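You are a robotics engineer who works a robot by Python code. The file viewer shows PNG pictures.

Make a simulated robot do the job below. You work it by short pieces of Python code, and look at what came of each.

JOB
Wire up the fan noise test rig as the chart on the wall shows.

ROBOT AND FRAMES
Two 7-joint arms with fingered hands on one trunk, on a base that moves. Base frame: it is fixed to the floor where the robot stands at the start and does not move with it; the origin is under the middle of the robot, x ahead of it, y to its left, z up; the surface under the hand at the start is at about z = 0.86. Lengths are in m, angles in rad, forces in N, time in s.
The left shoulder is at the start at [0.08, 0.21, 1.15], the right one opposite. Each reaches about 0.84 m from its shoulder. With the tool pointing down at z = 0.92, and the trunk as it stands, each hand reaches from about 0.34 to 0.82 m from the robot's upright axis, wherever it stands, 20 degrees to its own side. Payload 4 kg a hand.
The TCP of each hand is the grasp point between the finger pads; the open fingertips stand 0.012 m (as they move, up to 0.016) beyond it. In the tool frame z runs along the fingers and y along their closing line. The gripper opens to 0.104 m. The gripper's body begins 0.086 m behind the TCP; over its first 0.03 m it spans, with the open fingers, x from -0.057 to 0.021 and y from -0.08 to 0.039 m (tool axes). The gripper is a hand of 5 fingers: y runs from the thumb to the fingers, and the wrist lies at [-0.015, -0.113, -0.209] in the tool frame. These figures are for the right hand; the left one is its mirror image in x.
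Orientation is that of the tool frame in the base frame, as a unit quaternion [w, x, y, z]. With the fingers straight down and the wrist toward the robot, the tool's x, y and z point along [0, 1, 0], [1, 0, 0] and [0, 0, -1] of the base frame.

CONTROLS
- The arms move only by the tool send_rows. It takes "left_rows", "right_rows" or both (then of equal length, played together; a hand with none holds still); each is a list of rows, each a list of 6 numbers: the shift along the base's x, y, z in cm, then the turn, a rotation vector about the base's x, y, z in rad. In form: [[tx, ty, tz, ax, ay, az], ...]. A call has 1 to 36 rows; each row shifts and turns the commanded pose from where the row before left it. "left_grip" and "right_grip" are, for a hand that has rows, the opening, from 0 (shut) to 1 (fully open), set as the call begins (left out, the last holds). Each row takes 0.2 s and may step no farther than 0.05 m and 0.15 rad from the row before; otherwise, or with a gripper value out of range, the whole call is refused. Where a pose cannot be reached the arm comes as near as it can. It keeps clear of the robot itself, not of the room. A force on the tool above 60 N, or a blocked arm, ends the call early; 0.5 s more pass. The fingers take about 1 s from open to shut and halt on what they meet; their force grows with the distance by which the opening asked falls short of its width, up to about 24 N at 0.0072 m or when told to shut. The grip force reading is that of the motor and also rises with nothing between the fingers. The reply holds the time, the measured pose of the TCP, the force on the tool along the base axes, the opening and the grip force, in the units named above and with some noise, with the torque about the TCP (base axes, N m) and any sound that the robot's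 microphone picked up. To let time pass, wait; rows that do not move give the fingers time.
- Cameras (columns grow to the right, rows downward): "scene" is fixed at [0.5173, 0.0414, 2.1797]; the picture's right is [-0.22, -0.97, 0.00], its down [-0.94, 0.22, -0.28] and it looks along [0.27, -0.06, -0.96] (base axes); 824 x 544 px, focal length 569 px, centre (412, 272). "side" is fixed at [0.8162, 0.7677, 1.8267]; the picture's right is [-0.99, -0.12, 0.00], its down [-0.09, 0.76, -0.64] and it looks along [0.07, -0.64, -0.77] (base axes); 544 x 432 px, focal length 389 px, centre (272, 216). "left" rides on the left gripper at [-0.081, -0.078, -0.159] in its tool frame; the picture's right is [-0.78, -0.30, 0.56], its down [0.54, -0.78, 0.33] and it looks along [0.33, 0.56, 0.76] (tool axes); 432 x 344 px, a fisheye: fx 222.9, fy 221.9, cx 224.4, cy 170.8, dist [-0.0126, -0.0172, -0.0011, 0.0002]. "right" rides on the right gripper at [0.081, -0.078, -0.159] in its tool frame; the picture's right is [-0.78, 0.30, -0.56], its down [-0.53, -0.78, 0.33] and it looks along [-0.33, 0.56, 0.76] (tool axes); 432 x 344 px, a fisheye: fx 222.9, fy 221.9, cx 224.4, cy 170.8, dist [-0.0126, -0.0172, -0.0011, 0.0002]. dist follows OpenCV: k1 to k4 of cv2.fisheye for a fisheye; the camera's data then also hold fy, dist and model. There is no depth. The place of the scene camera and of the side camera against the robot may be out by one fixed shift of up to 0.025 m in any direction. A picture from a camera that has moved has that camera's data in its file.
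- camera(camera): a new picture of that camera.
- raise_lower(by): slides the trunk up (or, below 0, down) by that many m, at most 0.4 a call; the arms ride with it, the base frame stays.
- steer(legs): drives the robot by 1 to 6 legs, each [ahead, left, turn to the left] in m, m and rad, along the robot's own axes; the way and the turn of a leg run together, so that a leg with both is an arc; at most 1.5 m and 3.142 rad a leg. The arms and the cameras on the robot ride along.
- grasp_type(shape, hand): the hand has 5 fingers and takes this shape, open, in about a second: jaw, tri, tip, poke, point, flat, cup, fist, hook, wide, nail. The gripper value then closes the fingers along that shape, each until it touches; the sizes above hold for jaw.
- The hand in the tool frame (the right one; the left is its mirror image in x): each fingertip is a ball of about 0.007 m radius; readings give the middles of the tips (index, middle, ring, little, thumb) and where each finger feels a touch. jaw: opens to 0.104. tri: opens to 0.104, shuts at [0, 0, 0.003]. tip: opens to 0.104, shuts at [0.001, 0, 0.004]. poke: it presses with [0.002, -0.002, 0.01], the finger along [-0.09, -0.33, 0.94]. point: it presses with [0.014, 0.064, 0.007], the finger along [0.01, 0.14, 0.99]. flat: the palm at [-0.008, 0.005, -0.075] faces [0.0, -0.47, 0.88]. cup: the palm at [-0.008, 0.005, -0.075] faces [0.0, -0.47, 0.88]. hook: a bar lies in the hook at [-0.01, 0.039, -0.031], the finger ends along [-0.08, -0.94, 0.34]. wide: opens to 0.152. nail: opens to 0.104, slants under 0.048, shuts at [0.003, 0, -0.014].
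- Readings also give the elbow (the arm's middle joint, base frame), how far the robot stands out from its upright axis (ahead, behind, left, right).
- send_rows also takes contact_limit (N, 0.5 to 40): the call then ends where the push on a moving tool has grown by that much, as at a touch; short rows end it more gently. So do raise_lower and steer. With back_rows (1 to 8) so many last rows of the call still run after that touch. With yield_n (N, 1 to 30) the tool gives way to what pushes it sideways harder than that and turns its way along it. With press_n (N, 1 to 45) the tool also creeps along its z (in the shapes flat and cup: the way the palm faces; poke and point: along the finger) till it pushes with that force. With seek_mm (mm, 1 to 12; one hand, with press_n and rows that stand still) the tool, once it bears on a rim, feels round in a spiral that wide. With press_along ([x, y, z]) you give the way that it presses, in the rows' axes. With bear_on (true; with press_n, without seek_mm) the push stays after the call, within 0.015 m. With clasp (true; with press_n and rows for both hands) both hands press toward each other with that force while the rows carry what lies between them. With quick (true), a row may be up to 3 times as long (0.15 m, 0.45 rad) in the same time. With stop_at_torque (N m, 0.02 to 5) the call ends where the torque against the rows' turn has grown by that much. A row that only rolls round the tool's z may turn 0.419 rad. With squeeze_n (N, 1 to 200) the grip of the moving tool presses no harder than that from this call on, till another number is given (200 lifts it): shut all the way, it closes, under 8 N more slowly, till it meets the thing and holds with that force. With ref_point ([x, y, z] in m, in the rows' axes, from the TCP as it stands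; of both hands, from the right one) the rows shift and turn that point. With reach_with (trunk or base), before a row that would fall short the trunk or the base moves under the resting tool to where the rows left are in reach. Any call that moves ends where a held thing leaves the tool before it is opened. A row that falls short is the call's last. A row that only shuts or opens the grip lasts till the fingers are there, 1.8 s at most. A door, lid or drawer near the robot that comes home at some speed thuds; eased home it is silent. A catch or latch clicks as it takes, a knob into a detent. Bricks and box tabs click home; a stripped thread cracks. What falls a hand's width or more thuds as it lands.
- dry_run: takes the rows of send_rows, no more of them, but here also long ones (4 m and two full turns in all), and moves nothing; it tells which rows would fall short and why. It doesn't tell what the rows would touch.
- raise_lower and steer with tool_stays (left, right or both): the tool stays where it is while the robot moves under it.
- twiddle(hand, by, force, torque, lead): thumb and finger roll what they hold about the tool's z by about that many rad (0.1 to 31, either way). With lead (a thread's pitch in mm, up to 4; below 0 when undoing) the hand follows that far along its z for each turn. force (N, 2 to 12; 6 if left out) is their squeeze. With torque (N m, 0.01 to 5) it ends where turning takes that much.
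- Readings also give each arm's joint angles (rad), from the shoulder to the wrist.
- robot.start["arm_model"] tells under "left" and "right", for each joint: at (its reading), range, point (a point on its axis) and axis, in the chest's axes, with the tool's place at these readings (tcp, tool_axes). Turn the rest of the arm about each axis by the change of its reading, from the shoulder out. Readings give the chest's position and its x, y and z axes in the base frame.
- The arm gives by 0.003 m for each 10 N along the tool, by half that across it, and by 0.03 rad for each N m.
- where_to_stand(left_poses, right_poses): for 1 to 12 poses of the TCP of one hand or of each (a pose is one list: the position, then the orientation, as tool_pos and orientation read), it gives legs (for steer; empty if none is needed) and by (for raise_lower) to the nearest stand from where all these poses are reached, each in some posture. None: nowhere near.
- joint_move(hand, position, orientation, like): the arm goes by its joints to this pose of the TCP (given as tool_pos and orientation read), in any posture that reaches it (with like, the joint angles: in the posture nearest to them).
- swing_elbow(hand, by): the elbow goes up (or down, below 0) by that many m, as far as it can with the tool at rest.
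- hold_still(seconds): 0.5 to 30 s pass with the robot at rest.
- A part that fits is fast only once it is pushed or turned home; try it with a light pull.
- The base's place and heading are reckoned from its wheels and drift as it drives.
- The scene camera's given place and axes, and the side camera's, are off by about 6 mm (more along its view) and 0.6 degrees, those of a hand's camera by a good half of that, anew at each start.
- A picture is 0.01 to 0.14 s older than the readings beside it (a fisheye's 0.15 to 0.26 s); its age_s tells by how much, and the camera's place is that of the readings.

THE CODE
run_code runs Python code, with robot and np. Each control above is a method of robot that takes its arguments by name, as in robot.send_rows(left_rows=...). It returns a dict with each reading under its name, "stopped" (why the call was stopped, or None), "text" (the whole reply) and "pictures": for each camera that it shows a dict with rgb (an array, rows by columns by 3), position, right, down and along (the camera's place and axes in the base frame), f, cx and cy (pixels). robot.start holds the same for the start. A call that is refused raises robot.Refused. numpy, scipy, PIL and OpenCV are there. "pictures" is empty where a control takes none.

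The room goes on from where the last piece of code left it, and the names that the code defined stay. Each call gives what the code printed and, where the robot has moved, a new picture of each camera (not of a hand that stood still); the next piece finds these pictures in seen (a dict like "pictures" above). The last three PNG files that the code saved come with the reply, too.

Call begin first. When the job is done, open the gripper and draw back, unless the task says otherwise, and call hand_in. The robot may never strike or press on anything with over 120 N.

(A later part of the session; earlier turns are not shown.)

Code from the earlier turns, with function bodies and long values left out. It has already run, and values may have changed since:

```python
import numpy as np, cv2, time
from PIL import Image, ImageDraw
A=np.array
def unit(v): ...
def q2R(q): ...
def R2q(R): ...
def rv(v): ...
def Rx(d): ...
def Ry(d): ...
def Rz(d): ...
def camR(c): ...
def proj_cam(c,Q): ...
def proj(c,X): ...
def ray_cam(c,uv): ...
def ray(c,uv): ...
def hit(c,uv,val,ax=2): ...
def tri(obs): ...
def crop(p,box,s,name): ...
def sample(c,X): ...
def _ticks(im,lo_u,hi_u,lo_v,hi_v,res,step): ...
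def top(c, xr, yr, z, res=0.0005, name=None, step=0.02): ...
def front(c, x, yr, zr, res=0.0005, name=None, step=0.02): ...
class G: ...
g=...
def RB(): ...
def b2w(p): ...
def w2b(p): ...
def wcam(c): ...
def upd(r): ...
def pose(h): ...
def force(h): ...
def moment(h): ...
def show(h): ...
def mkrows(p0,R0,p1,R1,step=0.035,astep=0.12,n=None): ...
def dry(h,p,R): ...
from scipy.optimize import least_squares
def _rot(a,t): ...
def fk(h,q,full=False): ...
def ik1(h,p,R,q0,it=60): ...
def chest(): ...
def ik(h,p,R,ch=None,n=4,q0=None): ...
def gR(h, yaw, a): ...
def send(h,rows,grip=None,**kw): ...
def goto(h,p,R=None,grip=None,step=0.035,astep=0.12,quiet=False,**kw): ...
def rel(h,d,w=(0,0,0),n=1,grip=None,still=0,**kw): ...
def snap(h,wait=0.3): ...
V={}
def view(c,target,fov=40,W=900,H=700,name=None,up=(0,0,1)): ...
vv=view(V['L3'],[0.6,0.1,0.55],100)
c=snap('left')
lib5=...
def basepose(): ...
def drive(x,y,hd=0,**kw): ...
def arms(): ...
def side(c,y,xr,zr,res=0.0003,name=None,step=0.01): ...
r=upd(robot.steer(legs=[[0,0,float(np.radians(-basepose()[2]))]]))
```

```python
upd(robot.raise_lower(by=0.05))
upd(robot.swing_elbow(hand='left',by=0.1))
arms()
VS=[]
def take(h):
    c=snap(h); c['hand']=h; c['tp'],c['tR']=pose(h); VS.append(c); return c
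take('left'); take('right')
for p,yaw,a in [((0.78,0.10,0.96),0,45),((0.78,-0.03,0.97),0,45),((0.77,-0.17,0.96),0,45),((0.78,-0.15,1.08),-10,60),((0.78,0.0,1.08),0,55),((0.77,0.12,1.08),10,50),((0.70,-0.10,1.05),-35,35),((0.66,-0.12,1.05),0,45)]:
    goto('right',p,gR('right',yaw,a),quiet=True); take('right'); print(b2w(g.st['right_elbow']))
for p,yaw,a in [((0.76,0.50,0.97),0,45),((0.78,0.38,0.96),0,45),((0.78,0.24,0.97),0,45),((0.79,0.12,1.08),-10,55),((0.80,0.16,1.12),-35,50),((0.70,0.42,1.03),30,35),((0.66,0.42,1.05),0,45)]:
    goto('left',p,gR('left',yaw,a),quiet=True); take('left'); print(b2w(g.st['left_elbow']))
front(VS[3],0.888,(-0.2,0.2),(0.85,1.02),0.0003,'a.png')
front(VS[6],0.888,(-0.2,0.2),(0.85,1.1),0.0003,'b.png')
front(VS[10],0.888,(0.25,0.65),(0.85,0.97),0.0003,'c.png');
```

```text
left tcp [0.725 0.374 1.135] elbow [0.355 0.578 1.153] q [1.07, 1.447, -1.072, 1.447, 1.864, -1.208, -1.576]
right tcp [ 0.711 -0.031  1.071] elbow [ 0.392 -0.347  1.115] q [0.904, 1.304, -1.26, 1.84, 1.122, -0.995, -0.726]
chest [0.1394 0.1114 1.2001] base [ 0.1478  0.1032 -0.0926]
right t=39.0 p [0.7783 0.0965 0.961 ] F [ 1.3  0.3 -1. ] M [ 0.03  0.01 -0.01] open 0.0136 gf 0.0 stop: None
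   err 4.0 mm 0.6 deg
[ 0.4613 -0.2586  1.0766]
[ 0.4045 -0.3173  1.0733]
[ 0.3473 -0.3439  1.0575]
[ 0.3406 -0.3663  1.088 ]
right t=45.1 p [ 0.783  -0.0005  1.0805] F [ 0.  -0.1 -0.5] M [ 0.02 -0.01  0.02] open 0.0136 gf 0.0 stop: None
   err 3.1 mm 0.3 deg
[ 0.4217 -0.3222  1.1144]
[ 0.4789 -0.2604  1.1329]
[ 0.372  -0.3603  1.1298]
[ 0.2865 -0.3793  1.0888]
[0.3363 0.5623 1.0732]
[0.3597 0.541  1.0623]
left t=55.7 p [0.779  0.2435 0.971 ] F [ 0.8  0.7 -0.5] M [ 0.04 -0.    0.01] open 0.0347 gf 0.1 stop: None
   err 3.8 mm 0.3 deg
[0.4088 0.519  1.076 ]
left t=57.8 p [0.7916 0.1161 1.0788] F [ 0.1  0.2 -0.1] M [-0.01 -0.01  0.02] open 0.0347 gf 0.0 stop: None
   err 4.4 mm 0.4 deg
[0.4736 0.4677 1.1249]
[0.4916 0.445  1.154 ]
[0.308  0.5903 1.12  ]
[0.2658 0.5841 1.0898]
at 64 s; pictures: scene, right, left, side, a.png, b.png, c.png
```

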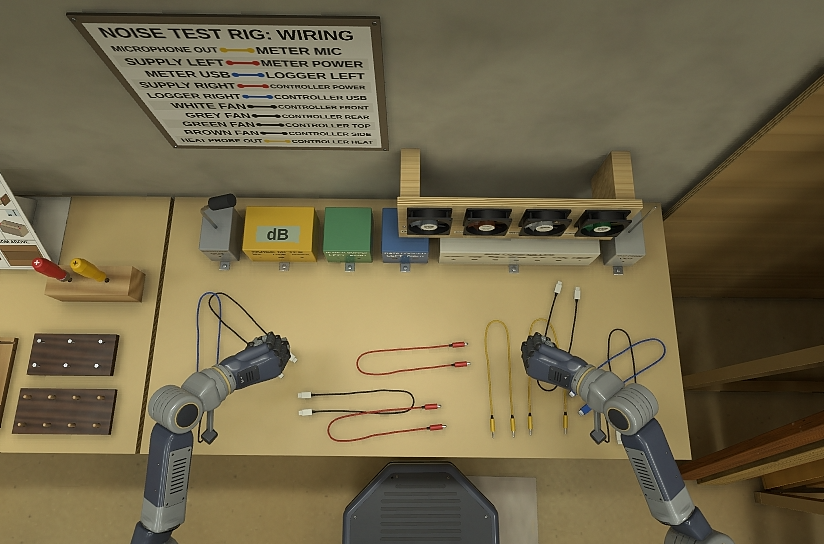

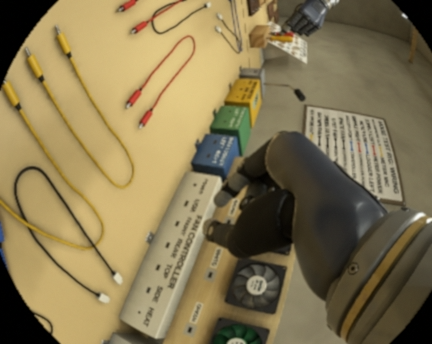

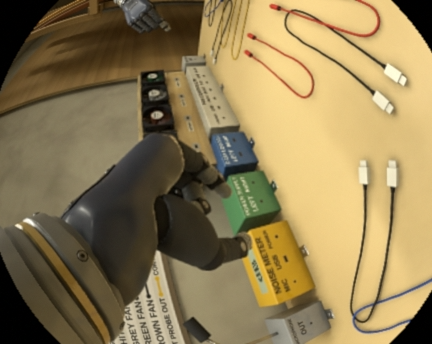

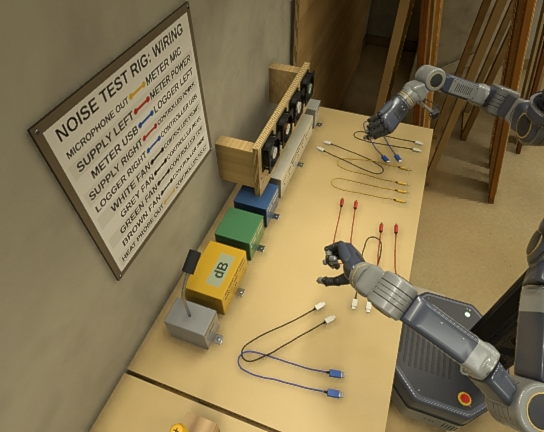

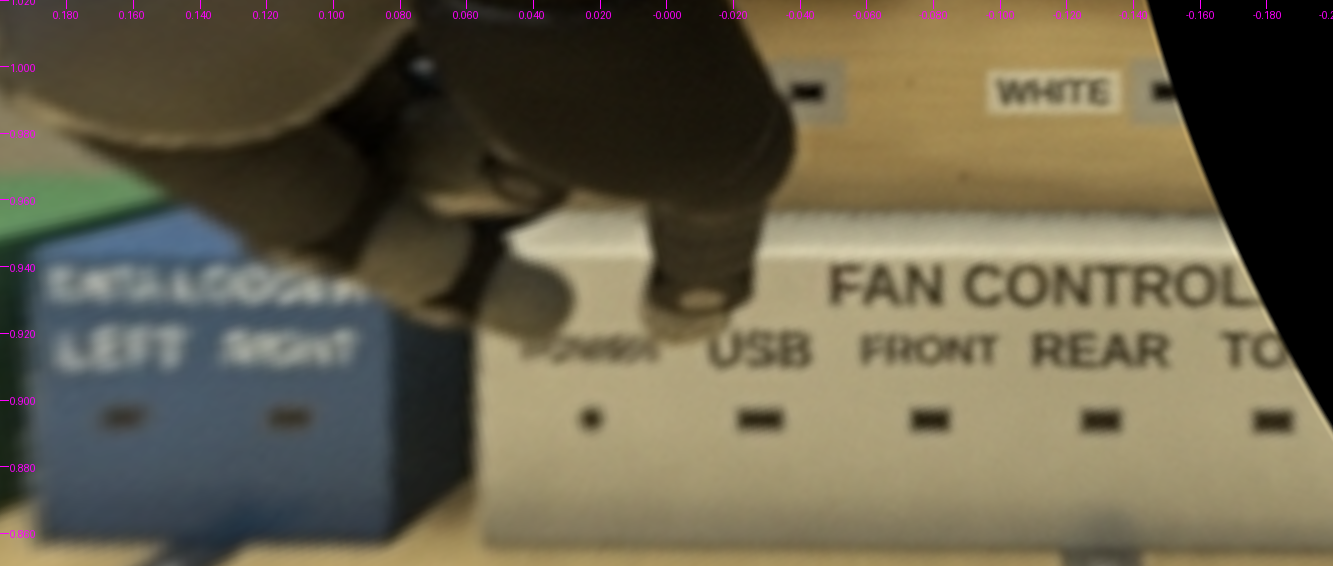

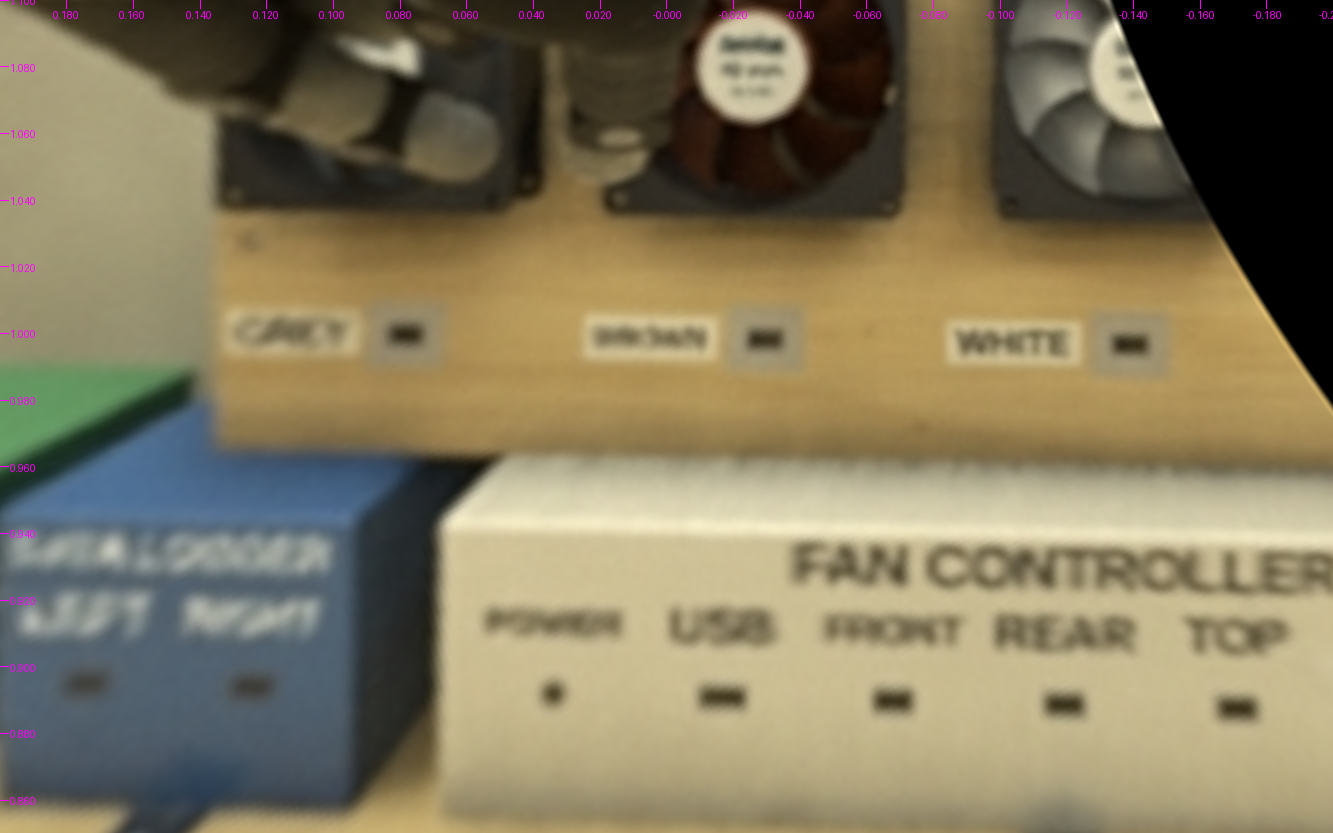

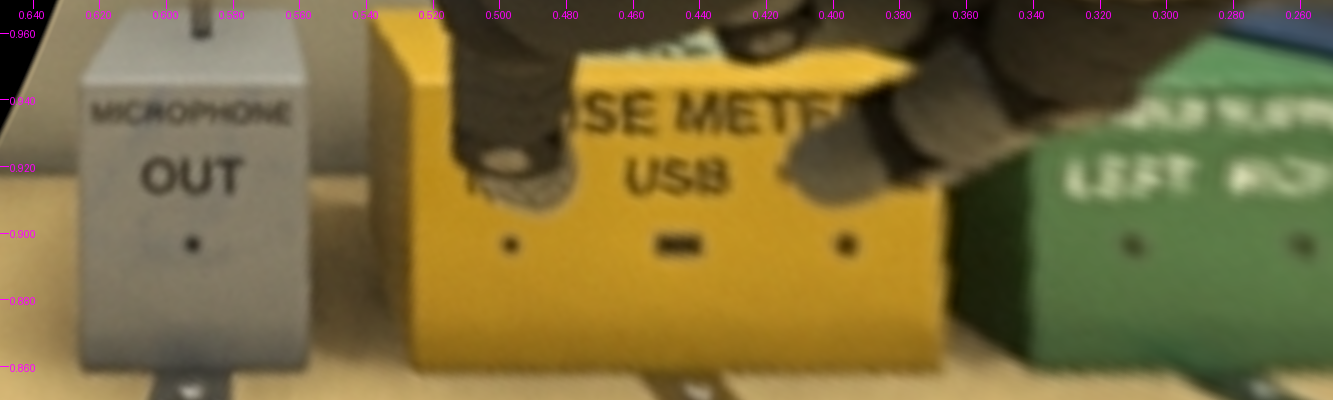

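```python
lib6 = r'''
from scipy import ndimage as ndi
HP={'right':[(198,222),(214,212),(212,192),(228,165),(262,140),(285,126),(310,130),(392,205),(432,205),(432,344),(335,344),(325,300),(288,256),(250,268),(225,262),(200,240)],
    'left':[(258,238),(236,222),(238,185),(222,160),(190,138),(165,126),(140,130),(58,210),(0,210),(0,344),(115,344),(125,300),(160,256),(200,274),(225,268),(256,256)]}
def handmask(h):
    m=np.zeros((344,432),np.uint8); cv2.fillPoly(m,[A(HP[h],np.int32)],1)
    u,v=np.meshgrid(np.arange(432),np.arange(344)); m[np.hypot(u-224,v-171)>236]=1
    return m
HM={h:handmask(h) for h in HP}
def visible(c,X,mg=4):
    Q=(A(X)-c['position'])@camR(c)
    if Q[2]<0.02: return False
    u,v=proj(c,X)
    if not(mg<u<432-mg and mg<v<344-mg): return False
    return not HM[c['hand']][int(v)-mg:int(v)+mg+1,int(u)-mg:int(u)+mg+1].any()
def find_socket(c,X,w,hh,rad=0.014,radz=0.009,dbg=False):
    res=0.00025; m=rad+0.014; mz=radz+0.008
    im=front(c,X[0],(X[1]-m,X[1]+m),(X[2]-mz,X[2]+mz),res).astype(float)
    gr=im.mean(2); 
    kw,kh=int(w/res),int(hh/res)
    inn=ndi.uniform_filter(gr,(kh,kw)); out=ndi.uniform_filter(gr,(kh+24,kw+24))
    ar=kh*kw; ao=(kh+24)*(kw+24); ring=(out*ao-inn*ar)/(ao-ar); sc=(ring-inn)/(ring+5)
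    v,u=np.mgrid[:gr.shape[0],:gr.shape[1]]
    sc[(abs(u*res-m)>rad)|(abs(v*res-mz)>radz)]=-1
    v0,u0=np.unravel_index(sc.argmax(),sc.shape); s=sc[v0,u0]
    for it in range(4):
        win=(abs(u-u0)<kw/2+12)&(abs(v-v0)<kh/2+10); rg=(abs(u-u0)<kw/2+16)&(abs(v-v0)<kh/2+14)&~win
        bg=np.median(gr[rg]); d=(bg-gr); wt=np.clip(d-0.3*d[win].max(),0,None)*win
        if wt.sum()<=0: return None,0
        u0,v0=(wt*u).sum()/wt.sum(),(wt*v).sum()/wt.sum()
    return A([X[0],X[1]+m-u0*res,X[2]+mz-v0*res]),s
SZ={'j':(0.004,0.004),'p':(0.006,0.006),'u':(0.0125,0.005),'f':(0.0105,0.005)}
'''
open('lib6.py','w').write(lib6); exec(lib6)
SK={'mic':(0.592,'j'),'mMIC':(0.497,'j'),'mUSB':(0.446,'u'),'mPOW':(0.396,'p'),'sL':(0.309,'p'),'sR':(0.258,'p'),'lL':(0.170,'u'),'lR':(0.119,'u'),'cPOW':(0.028,'p'),'cUSB':(-0.023,'u'),'cFRONT':(-0.074,'f'),'cREAR':(-0.125,'f'),'cTOP':(-0.176,'f'),'cSIDE':(-0.227,'f'),'cHEAT':(-0.278,'j'),'heat':(-0.36,'j')}
KIND={k:v[1] for k,v in SK.items()}; SP={k:A([0.888,v[0],0.894]) for k,v in SK.items()}
for k,y in (('GREY',0.072),('BROWN',-0.036),('WHITE',-0.144),('GREEN',-0.252)): SP[k]=A([0.888,y,0.995]); KIND[k]='f'
for i,c in enumerate(VS):
    o=[]
    for k,X in SP.items():
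        if visible(c,X,6) and np.linalg.norm(X-c['position'])<0.48:
            Y,s=find_socket(c,X,*SZ[KIND[k]])
            if s>0.12: o.append('%s(%.1f,%.1f|%.2f)'%(k,(Y[1]-X[1])*1e3,(Y[2]-X[2])*1e3,s))
    print(i,c['hand'],c['position'].round(3),c['age_s'],' '.join(o))
```

```text
0 left [0.561 0.463 1.19 ] 0.19 mic(-0.8,1.0|0.24) mMIC(-0.9,0.5|0.29) mUSB(-0.2,0.2|0.40) mPOW(-0.7,-0.3|0.35) sL(0.1,-0.6|0.22)
1 right [ 0.528 -0.069  1.127] 0.236 lR(5.7,0.1|0.18) cPOW(6.4,-0.9|0.30) cUSB(6.6,-1.3|0.39) cFRONT(6.8,-1.7|0.41) cREAR(6.9,-2.3|0.41) cTOP(6.6,-2.8|0.42) cSIDE(6.0,-3.4|0.42) cHEAT(5.3,-4.0|0.21) WHITE(6.4,3.3|0.40)
2 right [0.609 0.019 1.017] 0.235 sL(-1.9,4.1|0.16) sR(-0.4,3.3|0.20) cPOW(2.4,1.7|0.47) cUSB(2.0,1.2|0.54)
3 right [ 0.612 -0.107  1.026] 0.239 sR(-10.8,0.8|0.13) lL(-6.6,0.8|0.21) lR(-5.8,0.6|0.23) cPOW(-5.3,0.4|0.41) cUSB(-5.0,0.2|0.53) cFRONT(-5.0,0.1|0.57) cREAR(-5.3,-0.2|0.56) cTOP(-5.8,-0.3|0.55)
4 right [ 0.602 -0.249  1.011] 0.227 cPOW(3.4,-0.6|0.28) cTOP(5.8,-1.6|0.55) cSIDE(5.7,-1.8|0.59) cHEAT(5.2,-2.2|0.40) GREEN(-14.0,-5.8|0.52)
5 right [ 0.591 -0.199  1.086] 0.234 lR(2.6,1.0|0.17) cPOW(4.6,-0.2|0.30) cUSB(5.4,-0.9|0.41) cFRONT(6.3,-1.5|0.45) cREAR(6.6,-2.2|0.49) cTOP(6.6,-2.8|0.50) cSIDE(6.4,-3.5|0.47) cHEAT(5.8,-4.2|0.33) GREY(-7.2,2.7|0.33) BROWN(-6.4,2.0|0.38) WHITE(-6.5,1.2|0.43) GREEN(-8.4,0.4|0.47)
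6 right [ 0.605 -0.078  1.104] 0.239 lL(4.2,1.0|0.17) lR(5.4,0.0|0.20) cPOW(6.1,-2.0|0.36) cUSB(6.3,-3.1|0.46) cFRONT(6.2,-4.2|0.49) cREAR(5.8,-5.3|0.49) cTOP(4.9,-6.5|0.49) GREY(6.3,4.8|0.43) BROWN(6.7,3.3|0.43) WHITE(5.1,1.8|0.47)
7 right [0.614 0.013 1.12 ] 0.228 sL(-1.2,1.6|0.13) sR(0.6,1.4|0.16) lL(3.9,0.5|0.21) lR(4.9,0.1|0.24) cPOW(4.6,-0.7|0.41) cUSB(4.6,-1.1|0.48) cFRONT(4.3,-1.6|0.49) GREY(16.5,7.3|0.33)
8 right [ 0.526 -0.075  1.136] 0.237 lR(5.0,2.2|0.18) cPOW(5.5,0.8|0.31) cUSB(5.9,0.4|0.37) cFRONT(6.1,-0.5|0.39) cREAR(6.2,-1.0|0.39) cTOP(5.8,-1.8|0.40) cSIDE(5.1,-2.5|0.37) GREY(10.4,7.0|0.37) GREEN(0.3,4.3|0.37)
9 right [ 0.491 -0.199  1.105] 0.259 cFRONT(13.1,0.5|0.37) cREAR(12.9,0.9|0.39) cTOP(13.1,1.4|0.42) cSIDE(13.5,2.0|0.41) cHEAT(13.8,2.5|0.26) WHITE(2.2,3.2|0.43) GREEN(-1.6,4.1|0.47)
10 left [0.588 0.578 1.025] 0.186 mic(0.3,2.7|0.39) mUSB(0.4,2.6|0.47) sL(1.3,2.3|0.20) sR(1.1,2.4|0.19)
11 left [0.611 0.456 1.016] 0.19 mMIC(-0.6,4.1|0.41) mUSB(0.0,4.1|0.54) lL(2.8,4.0|0.25) lR(2.9,4.0|0.22) GREY(1.9,-0.9|0.28)
12 left [0.608 0.321 1.026] 0.178 mPOW(3.8,1.2|0.45) sL(4.8,1.1|0.32) sR(4.8,1.1|0.32) lL(5.5,0.9|0.31) cPOW(3.3,0.8|0.33) cUSB(2.6,0.6|0.40) BROWN(-16.0,-1.3|0.25)
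13 left [0.632 0.225 1.103] 0.186 sR(4.6,-1.7|0.31) lL(6.0,-2.2|0.34) lR(6.0,-2.7|0.31) cPOW(4.4,-3.2|0.42) cUSB(3.7,-3.5|0.44) cFRONT(2.9,-3.9|0.39)
14 left [0.702 0.326 1.158] 0.191 sR(5.3,-0.3|0.28) lL(6.3,-1.6|0.24) lR(6.0,-2.3|0.18) cPOW(3.6,-4.0|0.24) cUSB(1.8,-4.7|0.23)
15 left [0.525 0.407 1.112] 0.168 mic(1.6,-0.2|0.26) mUSB(1.2,-0.7|0.42) mPOW(0.8,-0.8|0.36) sL(1.5,-1.1|0.21) sR(1.8,-0.9|0.22)
16 left [0.491 0.496 1.104] 0.19 mic(-1.9,2.3|0.30) mMIC(-2.0,1.6|0.30) mUSB(-1.5,1.1|0.44) mPOW(-1.9,0.7|0.35)
at 64 s; pictures: none, as the robot has not moved
```

```python
def take(h,wait=0.7,store=True):
    if wait: upd(robot.hold_still(seconds=wait))
    c=snap(h,0); c['hand']=h; c['tp'],c['tR']=pose(h)
    if store: VS.append(c)
    return c
def report(c,SPx=None,maxd=0.48):
    o=[]
    for k,X in (SPx or SP).items():
        if visible(c,X,6) and np.linalg.norm(X-c['position'])<maxd:
            Y,s=find_socket(c,X,*SZ[KIND[k]])
            if s>0.12: o.append('%s(%.1f,%.1f)'%(k,(Y[1]-X[1])*1e3,(Y[2]-X[2])*1e3))
    print(c['hand'],c['position'].round(3),' '.join(o))
VS0=VS; VS=[]
report(take('right')); report(take('left'))
for p,yaw,a in [((0.78,0.10,0.96),0,45),((0.78,-0.03,0.97),0,45),((0.77,-0.17,0.96),0,45),((0.78,-0.15,1.08),-10,60),((0.78,0.0,1.08),0,55),((0.77,0.12,1.08),10,50),((0.72,-0.20,1.03),-35,35),((0.66,-0.12,1.05),0,45)]:
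    goto('right',p,gR('right',yaw,a),quiet=True); report(take('right')); print('  ',pose('right')[0]-p)
for p,yaw,a in [((0.76,0.50,0.97),0,45),((0.78,0.38,0.96),0,45),((0.78,0.24,0.97),0,45),((0.79,0.12,1.08),-10,55),((0.80,0.16,1.12),-35,50),((0.70,0.42,1.03),30,35),((0.66,0.42,1.05),0,45)]:
    goto('left',p,gR('left',yaw,a),quiet=True); report(take('left')); print('  ',pose('left')[0]-p)
```

```text
right [ 0.491 -0.198  1.106] cFRONT(7.7,-0.7) cREAR(8.1,-1.0) cTOP(8.4,-1.3) cSIDE(8.4,-1.6) cHEAT(8.2,-2.1) WHITE(-3.7,1.2) GREEN(-7.7,1.0)
left [0.49  0.496 1.105] mic(-0.1,1.4) mMIC(-0.4,1.3) mUSB(0.2,1.2) mPOW(-0.2,1.3)
right [0.61  0.023 1.014] sL(-1.1,2.3) sR(0.3,2.1) cPOW(3.6,0.8) cUSB(3.4,0.5) GREY(16.3,-3.5)
   [ 0.0002  0.0007 -0.0017]
right [ 0.609 -0.108  1.024] lL(4.5,1.0) lR(5.6,0.7) cPOW(6.1,0.5) cUSB(6.5,0.3) cFRONT(6.5,0.1) cREAR(6.3,-0.1) cTOP(5.7,-0.3)
   [-0.0006  0.001  -0.0022]
right t=72.6 p [ 0.7688 -0.1707  0.9633] F [0.1 0.  0.3] M [0.   0.03 0.  ] open 0.0138 gf 0.1 stop: None
   err 3.6 mm 0.4 deg
right [ 0.6   -0.25   1.018] cPOW(6.3,-0.9) cTOP(8.6,-1.7) cSIDE(8.4,-1.9) cHEAT(7.9,-2.2) GREEN(-11.8,-5.0)
   [-0.0012 -0.0007  0.0033]
right [ 0.593 -0.197  1.088] lR(4.5,0.3) cPOW(6.6,-0.4) cUSB(7.3,-0.7) cFRONT(8.0,-1.1) cREAR(8.3,-1.6) cTOP(8.4,-2.0) cSIDE(8.2,-2.5) cHEAT(7.6,-3.0) GREY(-5.1,2.8) BROWN(-4.2,2.5) WHITE(-4.5,2.2) GREEN(-6.3,1.8)
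   [ 0.0008  0.0018 -0.0011]
right [ 0.603 -0.08   1.103] lL(4.7,-0.4) lR(5.7,-1.0) cPOW(5.9,-2.1) cUSB(6.0,-2.7) cFRONT(5.9,-3.3) cREAR(5.4,-3.9) cTOP(4.7,-4.6) GREY(6.9,4.2) BROWN(6.9,3.5) WHITE(5.1,2.9)
   [ 0.0007 -0.0023 -0.0012]
right t=78.9 p [0.7677 0.1192 1.082 ] F [-0.3  0.8 -0.3] M [0.01 0.   0.02] open 0.0138 gf 0.0 stop: None
   err 3.2 mm 0.3 deg
right [0.613 0.011 1.122] sR(-0.4,2.2) lL(3.0,1.4) lR(3.5,0.8) cPOW(3.8,-0.1) cUSB(3.9,-0.6) cFRONT(3.7,-1.2) GREY(15.0,8.0)
   [-0.0021 -0.0005  0.0017]
right [ 0.547 -0.173  1.113] cPOW(7.8,0.4) cUSB(8.7,-0.1) cFRONT(9.1,-0.8) cREAR(9.4,-1.4) cTOP(9.4,-2.0) cSIDE(8.9,-2.7) GREY(2.4,4.9) BROWN(1.3,4.2)
   [-0.0002  0.001  -0.0011]
right [ 0.492 -0.197  1.104] cFRONT(8.3,-1.6) cREAR(8.6,-2.0) cTOP(8.6,-2.3) cSIDE(8.6,-2.7) cHEAT(8.2,-3.2) WHITE(-3.2,0.6) GREEN(-7.5,0.2)
   [ 0.0017 -0.0008 -0.0007]
left [0.591 0.58  1.025] mic(-0.1,3.8) mUSB(0.3,3.4) sL(0.6,2.9) sR(0.5,3.2)
   [0.0004 0.0009 0.    ]
left [0.609 0.458 1.012] mMIC(-0.6,1.8) mUSB(-0.0,1.7) lL(1.1,1.1) lR(1.2,1.2) GREY(-17.1,-3.5)
   [-0.0008  0.0001 -0.0019]
left [0.61  0.32  1.025] sL(3.5,2.0) sR(3.9,1.8) lL(4.8,1.6) cPOW(3.1,1.1) cUSB(2.6,1.1) BROWN(-18.8,-1.5)
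   [-0.0004 -0.0008  0.    ]
left t=93.9 p [0.7933 0.1233 1.0809] F [-0.1  0.1 -0.6] M [-0.    0.02  0.02] open 0.0343 gf 0.1 stop: None
   err 4.8 mm 0.3 deg
left [0.631 0.23  1.105] sR(4.8,0.1) lL(6.0,-0.5) lR(5.3,-1.1) cPOW(4.1,-1.7) cUSB(3.3,-2.0) cFRONT(2.3,-2.4)
   [0.0032 0.003  0.0007]
left [0.701 0.323 1.159] sR(3.3,-0.4) lL(4.1,-1.8) lR(3.4,-2.8) cPOW(0.9,-4.0) cUSB(-0.2,-5.0)
   [-0.001  -0.001   0.0007]
left [0.523 0.41  1.112] mic(-0.5,0.8) mUSB(-0.6,0.6) mPOW(-1.2,0.4) sL(-0.4,0.3) sR(-0.5,0.2)
   [ 0.0005  0.001  -0.0012]
left t=101.5 p [0.6575 0.4173 1.0503] F [0.1 0.1 0.3] M [ 0.   -0.01 -0.02] open 0.0343 gf 0.1 stop: None
   err 3.7 mm 0.5 deg
left [0.488 0.496 1.104] mic(0.6,0.4) mMIC(0.4,0.1) mUSB(0.9,-0.1) mPOW(0.6,-0.2)
   [-0.0022 -0.0029  0.0001]
at 102 s; pictures: scene, left, side
```

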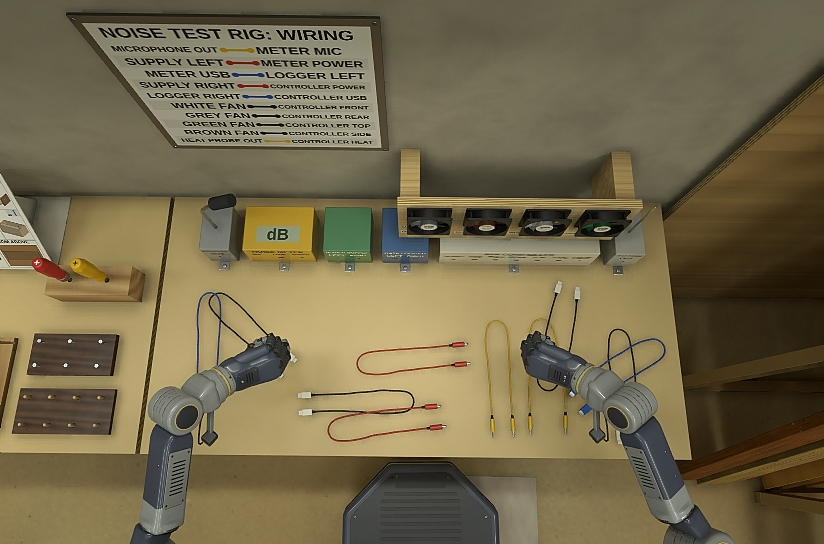

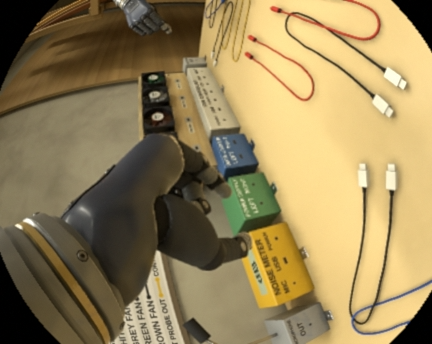

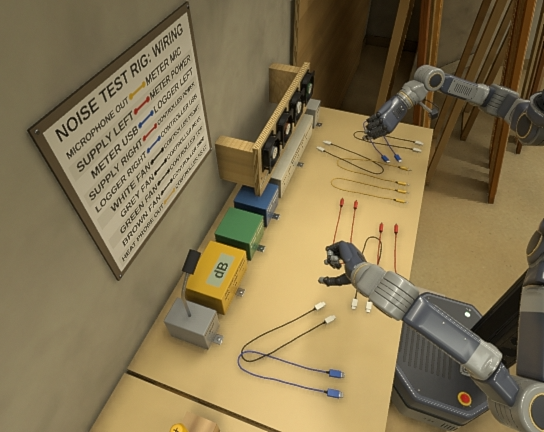

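```python
for k in ('GREY','BROWN','WHITE','GREEN'): SP[k][0]=0.912
SP['GREY'][1]=0.092; SP['BROWN'][1]=-0.022; SP['WHITE'][1]=-0.138; SP['GREEN'][1]=-0.254
for k in ('GREY','BROWN','WHITE','GREEN'): SP[k][2]=0.991
for k in SP:
    if k[0] in 'cl': SP[k][1]+=0.005
def collect(views,SPx,maxd=0.45,rad=0.012):
    obs=[]
    for i,c in enumerate(views):
        for k,X in SPx.items():
            if visible(c,X,7) and np.linalg.norm(X-c['position'])<maxd:
                Y,s=find_socket(c,X,*SZ[KIND[k]],rad=rad)
                if s>0.15: obs.append((i,k,proj(c,Y)))
    return obs
def adjcam(c,e):
    # e: rotation (cam axes), shift (cam axes)
    M=camR(c); M2=M@rv(e[:3]); d=dict(c); d['position']=c['position']+M@e[3:6]
    d['right'],d['down'],d['along']=M2.T; return d
obs=collect(VS,SP); keys=sorted({o[1] for o in obs},key=lambda k:(SP[k][2]>0.95,-SP[k][1]))
nv=len(VS)
def unpack(x):
    E={'left':x[0:6],'right':x[6:12]}; Xs={k:x[12+3*j:15+3*j] for j,k in enumerate(keys)}; D=x[12+3*len(keys):].reshape(nv,6); return E,Xs,D
def res(x,sv):
    E,Xs,D=unpack(x); cs=[adjcam(c,E[c['hand']]+D[i]) for i,c in enumerate(VS)]
    r=[(proj(cs[i],Xs[k])-uv)/0.15 for i,k,uv in obs]
    r+= [E[h]/np.r_[[0.006]*3,[0.004]*3] for h in E]+[(D/np.r_[[0.002*sv]*3,[0.0005*sv]*3]).ravel()]+[(Xs[k]-SP[k])/0.05 for k in keys]
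    return np.concatenate(r)
x0=np.r_[np.zeros(12),np.concatenate([SP[k] for k in keys]),np.zeros(6*nv)]
sol=least_squares(res,x0,args=(1,),loss='soft_l1',x_scale=0.001,max_nfev=40)
E,Xs,D=unpack(sol.x); r=res(sol.x,1)[:2*len(obs)]*0.15
print('rms px',r.std(),abs(r).max()); print({h:(e*1e3).round(1) for h,e in E.items()}); print((D*1e3).round(1))
for k in keys: print(k,Xs[k],sum(o[1]==k for o in obs))
```

```text
rms px 0.03439543073498501 0.10019069214263254
{'left': array([ 0.8, -2.8,  3.7, -1.9, -1.1,  3.3]), 'right': array([ 2.2,  2.8, -0.8,  2. ,  0.4,  0.1])}
[[-0.3 -0.3  0.5 -0.1 -0.  -0.1]
 [ 0.  -0.   0.  -0.  -0.  -0. ]
 [ 0.7 -0.5 -0.4 -0.1 -0.1  0.2]
 [ 0.1  0.3  1.4 -0.1  0.   0. ]
 [ 1.9  3.2 -0.5  0.5 -0.3  0.1]
 [-0.   0.4  1.4  0.1 -0.  -0.4]
 [-0.2  1.  -1.6  0.1  0.4  0.4]
 [ 0.5 -1.3  1.3 -0.2 -0.3 -0.1]
 [-1.  -1.5 -1.5 -0.2  0.2 -0. ]
 [-1.1  0.2 -0.7  0.1  0.2 -0. ]
 [ 1.   0.6 -0.7  0.2 -0.2  0. ]
 [-1.2 -0.7  0.8 -0.2  0.3 -0.2]
 [ 1.3 -0.1 -0.2  0.  -0.2  0.2]
 [ 0.2  0.1 -0.   0.2 -0.1  0.1]
 [-1.1  0.7  0.2 -0.   0.2 -0.2]
 [-0.1 -1.1  0.2 -0.1  0.   0.1]
 [ 0.   0.   0.   0.   0.   0. ]]
mic [0.8903 0.5878 0.8992] 1
mMIC [0.8904 0.4931 0.8985] 1
mUSB [0.8884 0.4429 0.8992] 3
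mPOW [0.8901 0.3928 0.8977] 1
sL [0.8867 0.3082 0.8993] 4
sR [0.8863 0.2583 0.8992] 5
lL [0.8853 0.173  0.8993] 7
lR [0.8846 0.1228 0.8993] 5
cPOW [0.8836 0.033  0.8993] 9
cUSB [ 0.883  -0.0171  0.8993] 7
cFRONT [ 0.8823 -0.0671  0.8994] 6
cREAR [ 0.8812 -0.1171  0.8996] 4
cTOP [ 0.8805 -0.167   0.8997] 6
cSIDE [ 0.8797 -0.2169  0.8997] 5
cHEAT [ 0.8798 -0.2669  0.8993] 2
GREY [0.9198 0.0974 0.9911] 5
BROWN [ 0.918  -0.0227  0.9913] 6
WHITE [ 0.9153 -0.1427  0.9916] 5
GREEN [ 0.9154 -0.2625  0.991 ] 4
at 102 s; pictures: none, as the robot has not moved
```

```python
CE={h:E[h].copy() for h in E}
VA=[adjcam(c,E[c['hand']]+D[i]) for i,c in enumerate(VS)]
dth=-0.0123
Rr=rv([0,0,-dth]); g.th+=dth
def rotcam(c):
    d=dict(c)
    for k in ('position','right','down','along'): d[k]=Rr@c[k]
    return d
VA=[rotcam(c) for c in VA]
SPn={k:Rr@v for k,v in Xs.items()}
for k,v in SPn.items(): print(k,v)
def take(h,wait=0.7,store=False):
    if wait: upd(robot.hold_still(seconds=wait))
    c=adjcam(snap(h,0),CE[h]); c['hand']=h; c['tp'],c['tR']=pose(h)
    return c
ims=[front(VA[i],0.892,(-0.2,0.16),(0.97,1.14),0.0005) for i in (0,5,6,8)]
Image.fromarray(np.vstack([np.hstack(ims[:2]),np.hstack(ims[2:])])).save('a.png')
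```

```text
mic [0.883  0.5987 0.8992]
mMIC [0.8843 0.504  0.8985]
mUSB [0.8829 0.4537 0.8992]
mPOW [0.8852 0.4038 0.8977]
sL [0.8828 0.319  0.8993]
sR [0.8831 0.2691 0.8992]
lL [0.8831 0.1838 0.8993]
lR [0.883  0.1336 0.8993]
cPOW [0.8831 0.0438 0.8993]
cUSB [ 0.8831 -0.0063  0.8993]
cFRONT [ 0.883  -0.0562  0.8994]
cREAR [ 0.8826 -0.1063  0.8996]
cTOP [ 0.8824 -0.1562  0.8997]
cSIDE [ 0.8823 -0.2061  0.8997]
cHEAT [ 0.883  -0.256   0.8993]
GREY [0.9185 0.1087 0.9911]
BROWN [ 0.9182 -0.0114  0.9913]
WHITE [ 0.917  -0.1315  0.9916]
GREEN [ 0.9186 -0.2512  0.991 ]
at 102 s; pictures: a.png
```

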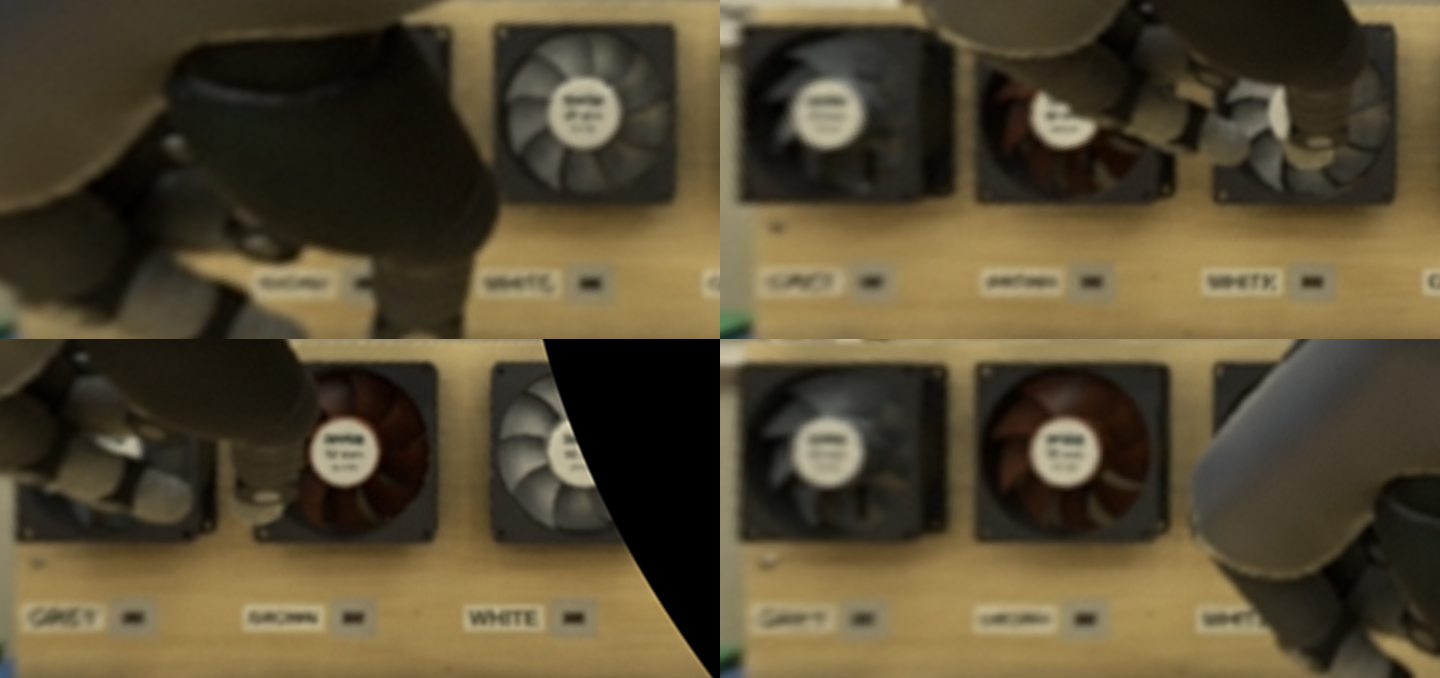

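```python
SP={k:A([0.883 if v[2]<0.95 else 0.918,v[1],0.8993 if v[2]<0.95 else 0.9913]) for k,v in SPn.items()}
SP['mMIC'][1]=0.5037; SP['mPOW'][1]=0.4037; SP['heat']=A([0.883,-0.35,0.8993])
sc=snap('scene',0)
# scene camera: fit to hand-camera pictures of the bench top
ZT=0.861
top(VA[1],(0.5,0.95),(0.2,0.7),ZT+0.003,0.0007,'a.png',0.05)
top(VA[0],(0.5,0.95),(-0.35,0.15),ZT+0.003,0.0007,'b.png',0.05)
top(sc,(0.4,1.0),(-0.5,0.75),ZT+0.003,0.001,'c.png',0.05)
def ikb(h,p,R,bx,by,hd,cz=1.2,n=4):
    s,q=ik(h,A(p),R,ch=(A([bx,by,cz]),Rz(hd)),n=n); pts=fk(h,q,True)[2]
    return round(float(s),2),q.round(2),(A([bx,by,cz])+Rz(hd)@pts[3]).round(2)
for b in [(0.148,0.1,0),(0.1,0.2,0),(0.15,0.35,-20),(0.17,0.38,-35)]:
    print(b,ikb('right',(0.515,-0.02,0.868),gR('right',180,45),*b))
for b in [(0.17,0.38,0),(0.17,0.38,15),(0.17,0.38,30),(0.17,0.3,30)]:
    print(b,ikb('right',(0.87,0.6,0.9),gR('right',0,45),*b),ikb('left',(0.87,0.6,0.9),gR('left',0,45),*b))
```

```text
(0.148, 0.1, 0) (0.27, array([-0.95,  1.47,  2.1 ,  1.06,  0.66,  1.74, -1.79]), array([0.4 , 0.13, 1.18]))
(0.1, 0.2, 0) (0.36, array([-0.7 ,  1.44,  2.04,  1.  ,  0.59,  1.64, -1.95]), array([0.4 , 0.19, 1.17]))
(0.15, 0.35, -20) (0.5, array([-0.73,  1.41,  2.  ,  0.89,  0.48,  1.51, -2.1 ]), array([0.43, 0.24, 1.16]))
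(0.17, 0.38, -35) (0.38, array([-0.77,  1.37,  1.99,  0.56,  0.43,  1.63, -2.07]), array([0.4 , 0.22, 1.15]))
(0.17, 0.38, 0) (0.17, array([-0.69,  1.38,  1.97,  0.21, -1.28, -0.43, -1.82]), array([0.47, 0.37, 1.15])) (0.77, array([ 0.38,  0.83, -0.24,  0.96,  1.01, -1.24, -2.09]), array([0.45, 0.66, 0.98]))
(0.17, 0.38, 15) (0.79, array([ 0.06,  1.15, -1.24,  0.83,  0.79, -0.56, -0.73]), array([0.58, 0.23, 1.07])) (0.56, array([-0.14,  1.04,  0.3 ,  0.6 ,  0.65, -1.22, -2.3 ]), array([0.45, 0.62, 1.03]))
(0.17, 0.38, 30) (1.15, array([ 0.51,  0.99, -1.2 ,  1.19,  0.58, -0.71, -0.65]), array([0.6 , 0.22, 1.02])) (-0.02, array([-0.31,  1.48,  0.25,  0.04,  0.8 , -0.88, -2.58]), array([0.44, 0.66, 1.15]))
(0.17, 0.3, 30) (0.87, array([ 0.24,  1.11, -1.2 ,  0.91,  0.57, -0.64, -0.53]), array([0.61, 0.21, 1.05])) (-0.2, array([-0.02,  1.23,  2.08,  0.04, -1.24, -0.99, -2.31]), array([0.4 , 0.64, 1.11]))
at 102 s; pictures: a.png, b.png, c.png
```

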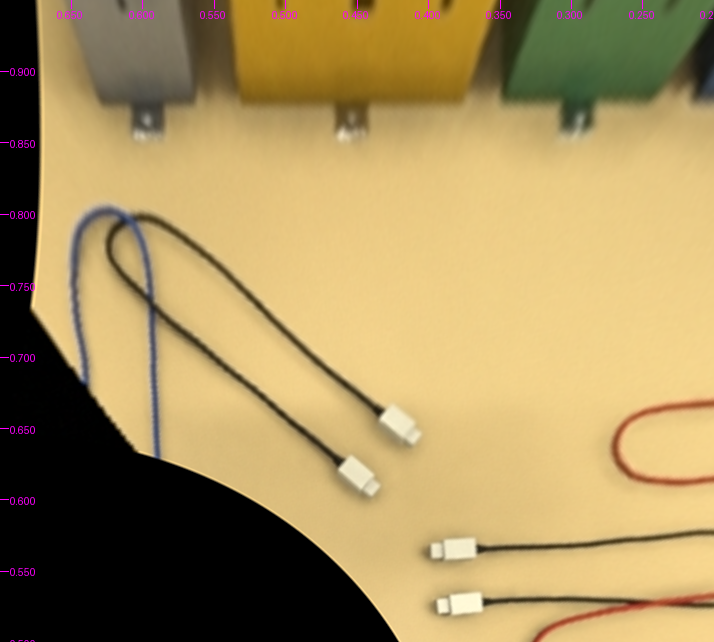

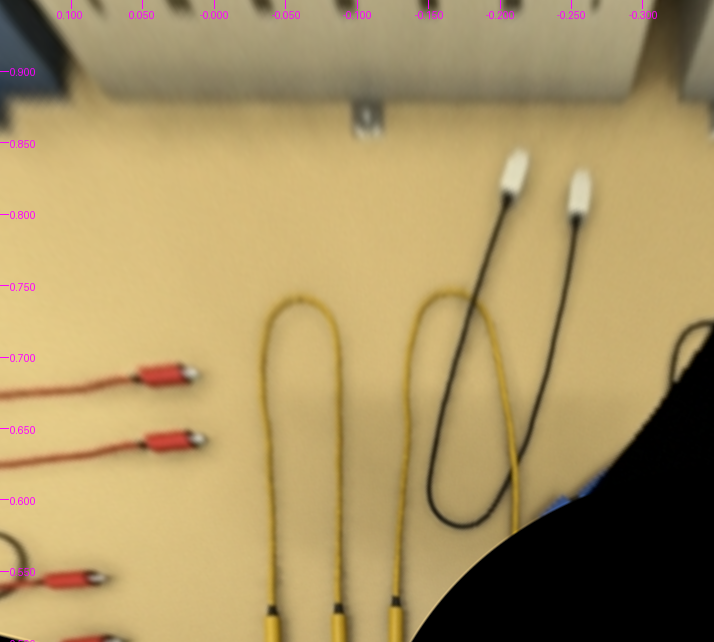

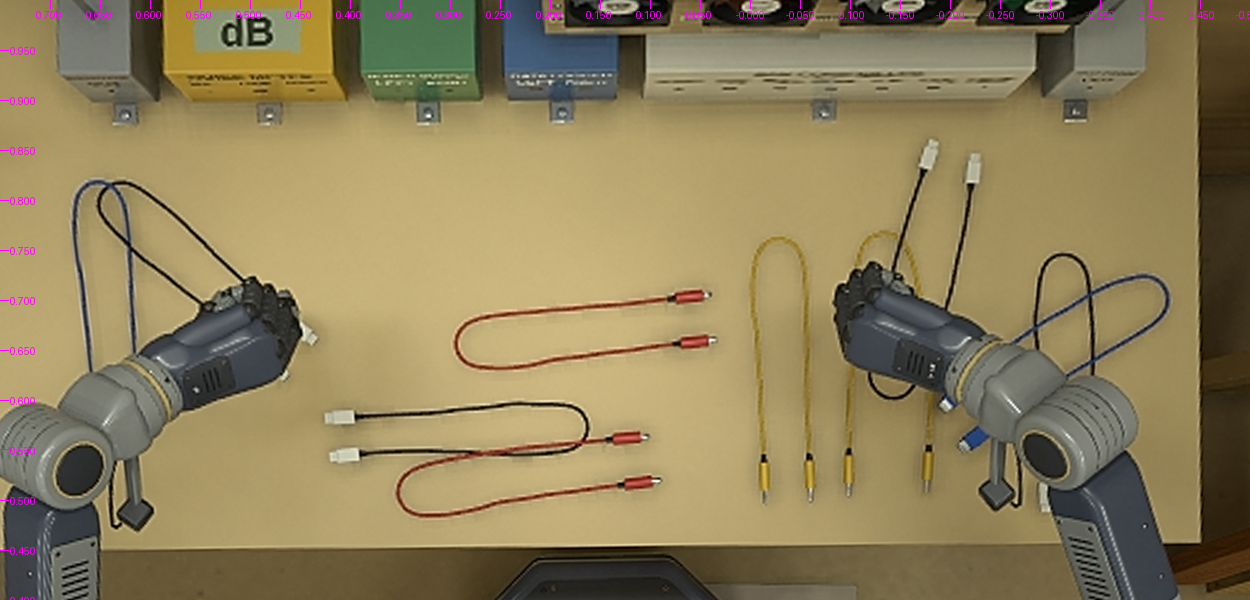

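```python
def scene():
    c=snap('scene',0); c['position']=c['position']-A([0.020,0.029,0]); return c
def sweep(h,p,a,ch,yaws,q0):
    q=A(q0); out=[]; cp,cR=ch
    for yw in yaws:
        q,e,m=ik1(h,cR.T@(A(p)-cp),cR.T@gR(h,yw,a),q,30); out.append(m if e<0.003 else -e)
    return A(out).round(2),q.round(2),(cp+cR@fk(h,q,True)[2][3]).round(2)
q0=g.st['right_joint angles']; yaws=list(range(0,-211,-15)); print(yaws)
for cz in (1.2,1.33,1.45):
  for dx,dy in ((0.37,-0.13),(0.37,-0.35),(0.45,-0.22),(0.3,-0.45)):
    print(cz,dx,dy,*sweep('right',(dx,dy,0.868),45,(A([0,0,cz]),np.eye(3)),yaws[:13],q0))
```

```text
[0, -15, -30, -45, -60, -75, -90, -105, -120, -135, -150, -165, -180, -195, -210]
1.2 0.37 -0.13 [ 0.24  0.12  0.12  0.23  0.27  0.24  0.53  0.5   0.36  0.2   0.04 -0.05 -0.1 ] [ 1.86 -1.14 -1.59  1.11 -1.97 -1.98  1.1 ] [0.14 0.05 1.07]
1.2 0.37 -0.35 [-0.02 -0.04  0.04  0.04  0.06  0.02  0.09  0.21  0.13  0.06  0.04  0.29  0.42] [-0.66  1.06  1.53  1.3   1.1   1.59 -2.45] [ 0.28 -0.04  1.05]
1.2 0.45 -0.22 [0.26 0.28 0.33 0.42 0.48 0.45 0.33 0.17 0.14 0.26 0.34 0.3  0.2 ] [-0.62  1.31  1.77  0.78 -2.33 -1.81  1.15] [ 0.31 -0.03  1.12]
1.2 0.3 -0.45 [-0.08 -0.12 -0.2  -0.27 -0.37 -0.03  0.01 -0.02  0.04  0.12  0.12  0.03  0.15] [-0.24  0.49  0.78  1.52  1.77  1.86 -2.75] [ 0.21 -0.17  0.92]
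1.33 0.37 -0.13 [ 0.02 -0.06 -0.05  0.02  0.19  0.33  0.52  0.57  0.34  0.11 -0.04 -0.1  -0.15] [ 1.86 -0.93 -1.56  0.79 -1.76 -1.85  1.38] [0.13 0.02 1.15]
1.33 0.37 -0.35 [-0.02 -0.05 -0.11 -0.04 -0.04 -0.01  0.12  0.26  0.36  0.29  0.15  0.12  0.19] [-0.4   0.6   0.89  0.94  1.81  1.81 -2.16] [ 0.23 -0.14  1.07]
1.33 0.45 -0.22 [0.28 0.14 0.11 0.16 0.26 0.34 0.38 0.39 0.26 0.21 0.22 0.21 0.13] [-0.31  1.01  1.15  0.17  1.49  1.87 -1.65] [ 0.32 -0.12  1.16]
1.33 0.3 -0.45 [-0.08 -0.11 -0.17 -0.26 -0.41 -0.49 -0.46  0.02  0.1   0.12  0.27  0.2   0.12] [ 0.41  0.31 -0.12  1.18  2.28  1.88 -2.26] [ 0.15 -0.25  1.03]
1.45 0.37 -0.13 [-0.03 -0.08 -0.08 -0.01  0.18  0.5   0.68  0.31  0.02 -0.09 -0.16 -0.22 -0.26] [ 1.86 -0.77 -1.55  0.29  1.34  1.67 -1.45] [ 0.13 -0.01  1.23]
1.45 0.37 -0.35 [-0.03 -0.07 -0.15 -0.27 -0.46 -0.66 -0.72 -0.81 -0.88 -0.92 -0.72 -0.43 -0.44] [ 0.37  1.01 -2.39  0.64  1.5  -1.57 -2.99] [ 0.33 -0.33  1.3 ]
1.45 0.45 -0.22 [ 0.18  0.12  0.17  0.18  0.3   0.61  0.59  0.47  0.51  0.16 -0.07 -0.28 -0.26] [-0.01  1.21  0.45  0.04  2.12  1.57 -1.21] [ 0.36 -0.21  1.32]
1.45 0.3 -0.45 [-0.07 -0.11 -0.16 -0.26 -0.4  -0.58 -0.69 -0.75 -0.77 -0.72  0.52  0.44  0.42] [ 0.38  0.42 -0.11  0.62  2.35  1.59 -1.91] [ 0.18 -0.26  1.16]
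at 102 s; pictures: none, as the robot has not moved
```

```python
def grip(h,o,n=1,**kw):
    return send(h,[[0.]*6]*n,grip=o,**kw)
goto('right',[0.62,0.0,1.05],gR('right',-30,20),quiet=True)
goto('left',[0.70,0.16,1.16],gR('left',0,45),quiet=True)
ims=[]
for sh in ('tip','nail'):
    upd(robot.grasp_type(shape=sh,hand='right'))
    for o in (0.4,0.28,0.2,0.13,0.07,0.0):
        grip('right',o,3,squeeze_n=5); f=A(g.st['right_fingertips'])
        print(sh,o,g.st['right_opening'],f[0],f[4])
        if o in (0.28,0.07):
            c=take('left'); ims.append(view(c,pose('right')[0]+A([0,0,0.015]),30,600,450)['rgb'])
Image.fromarray(np.vstack([np.hstack(ims[:2]),np.hstack(ims[2:])])).save('a.png')
```

```text
tip 0.4 0.0426 [0.0006 0.0283 0.0039] [-0.0001 -0.0296  0.003 ]
tip 0.28 0.0302 [-0.0006  0.0219  0.0039] [ 0.     -0.0219  0.0035]
tip 0.2 0.0208 [-0.0001  0.0178  0.0047] [ 0.0002 -0.0166  0.002 ]
tip 0.13 0.0134 [0.0011 0.0143 0.0035] [ 0.0006 -0.015   0.0031]
tip 0.07 0.0076 [0.0011 0.011  0.0042] [-0.0005 -0.012   0.0029]
tip 0.0 0.0 [0.0003 0.0062 0.0045] [ 0.     -0.0048  0.0031]
nail 0.4 0.0429 [ 0.0004  0.0284 -0.0139] [ 0.0007 -0.0289 -0.0145]
nail 0.28 0.0301 [ 0.0019  0.0224 -0.0144] [ 0.0021 -0.0234 -0.0145]
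nail 0.2 0.0213 [ 0.003   0.0174 -0.0123] [ 0.0015 -0.0178 -0.0153]
nail 0.13 0.0143 [ 0.0032  0.0141 -0.0142] [ 0.0021 -0.0151 -0.0145]
nail 0.07 0.0071 [ 0.0044  0.0109 -0.0133] [ 0.0019 -0.0119 -0.0149]
nail 0.0 0.0 [ 0.0037  0.0042 -0.014 ] [ 0.0019 -0.0071 -0.0165]
at 130 s; pictures: scene, right, left, side, a.png
```

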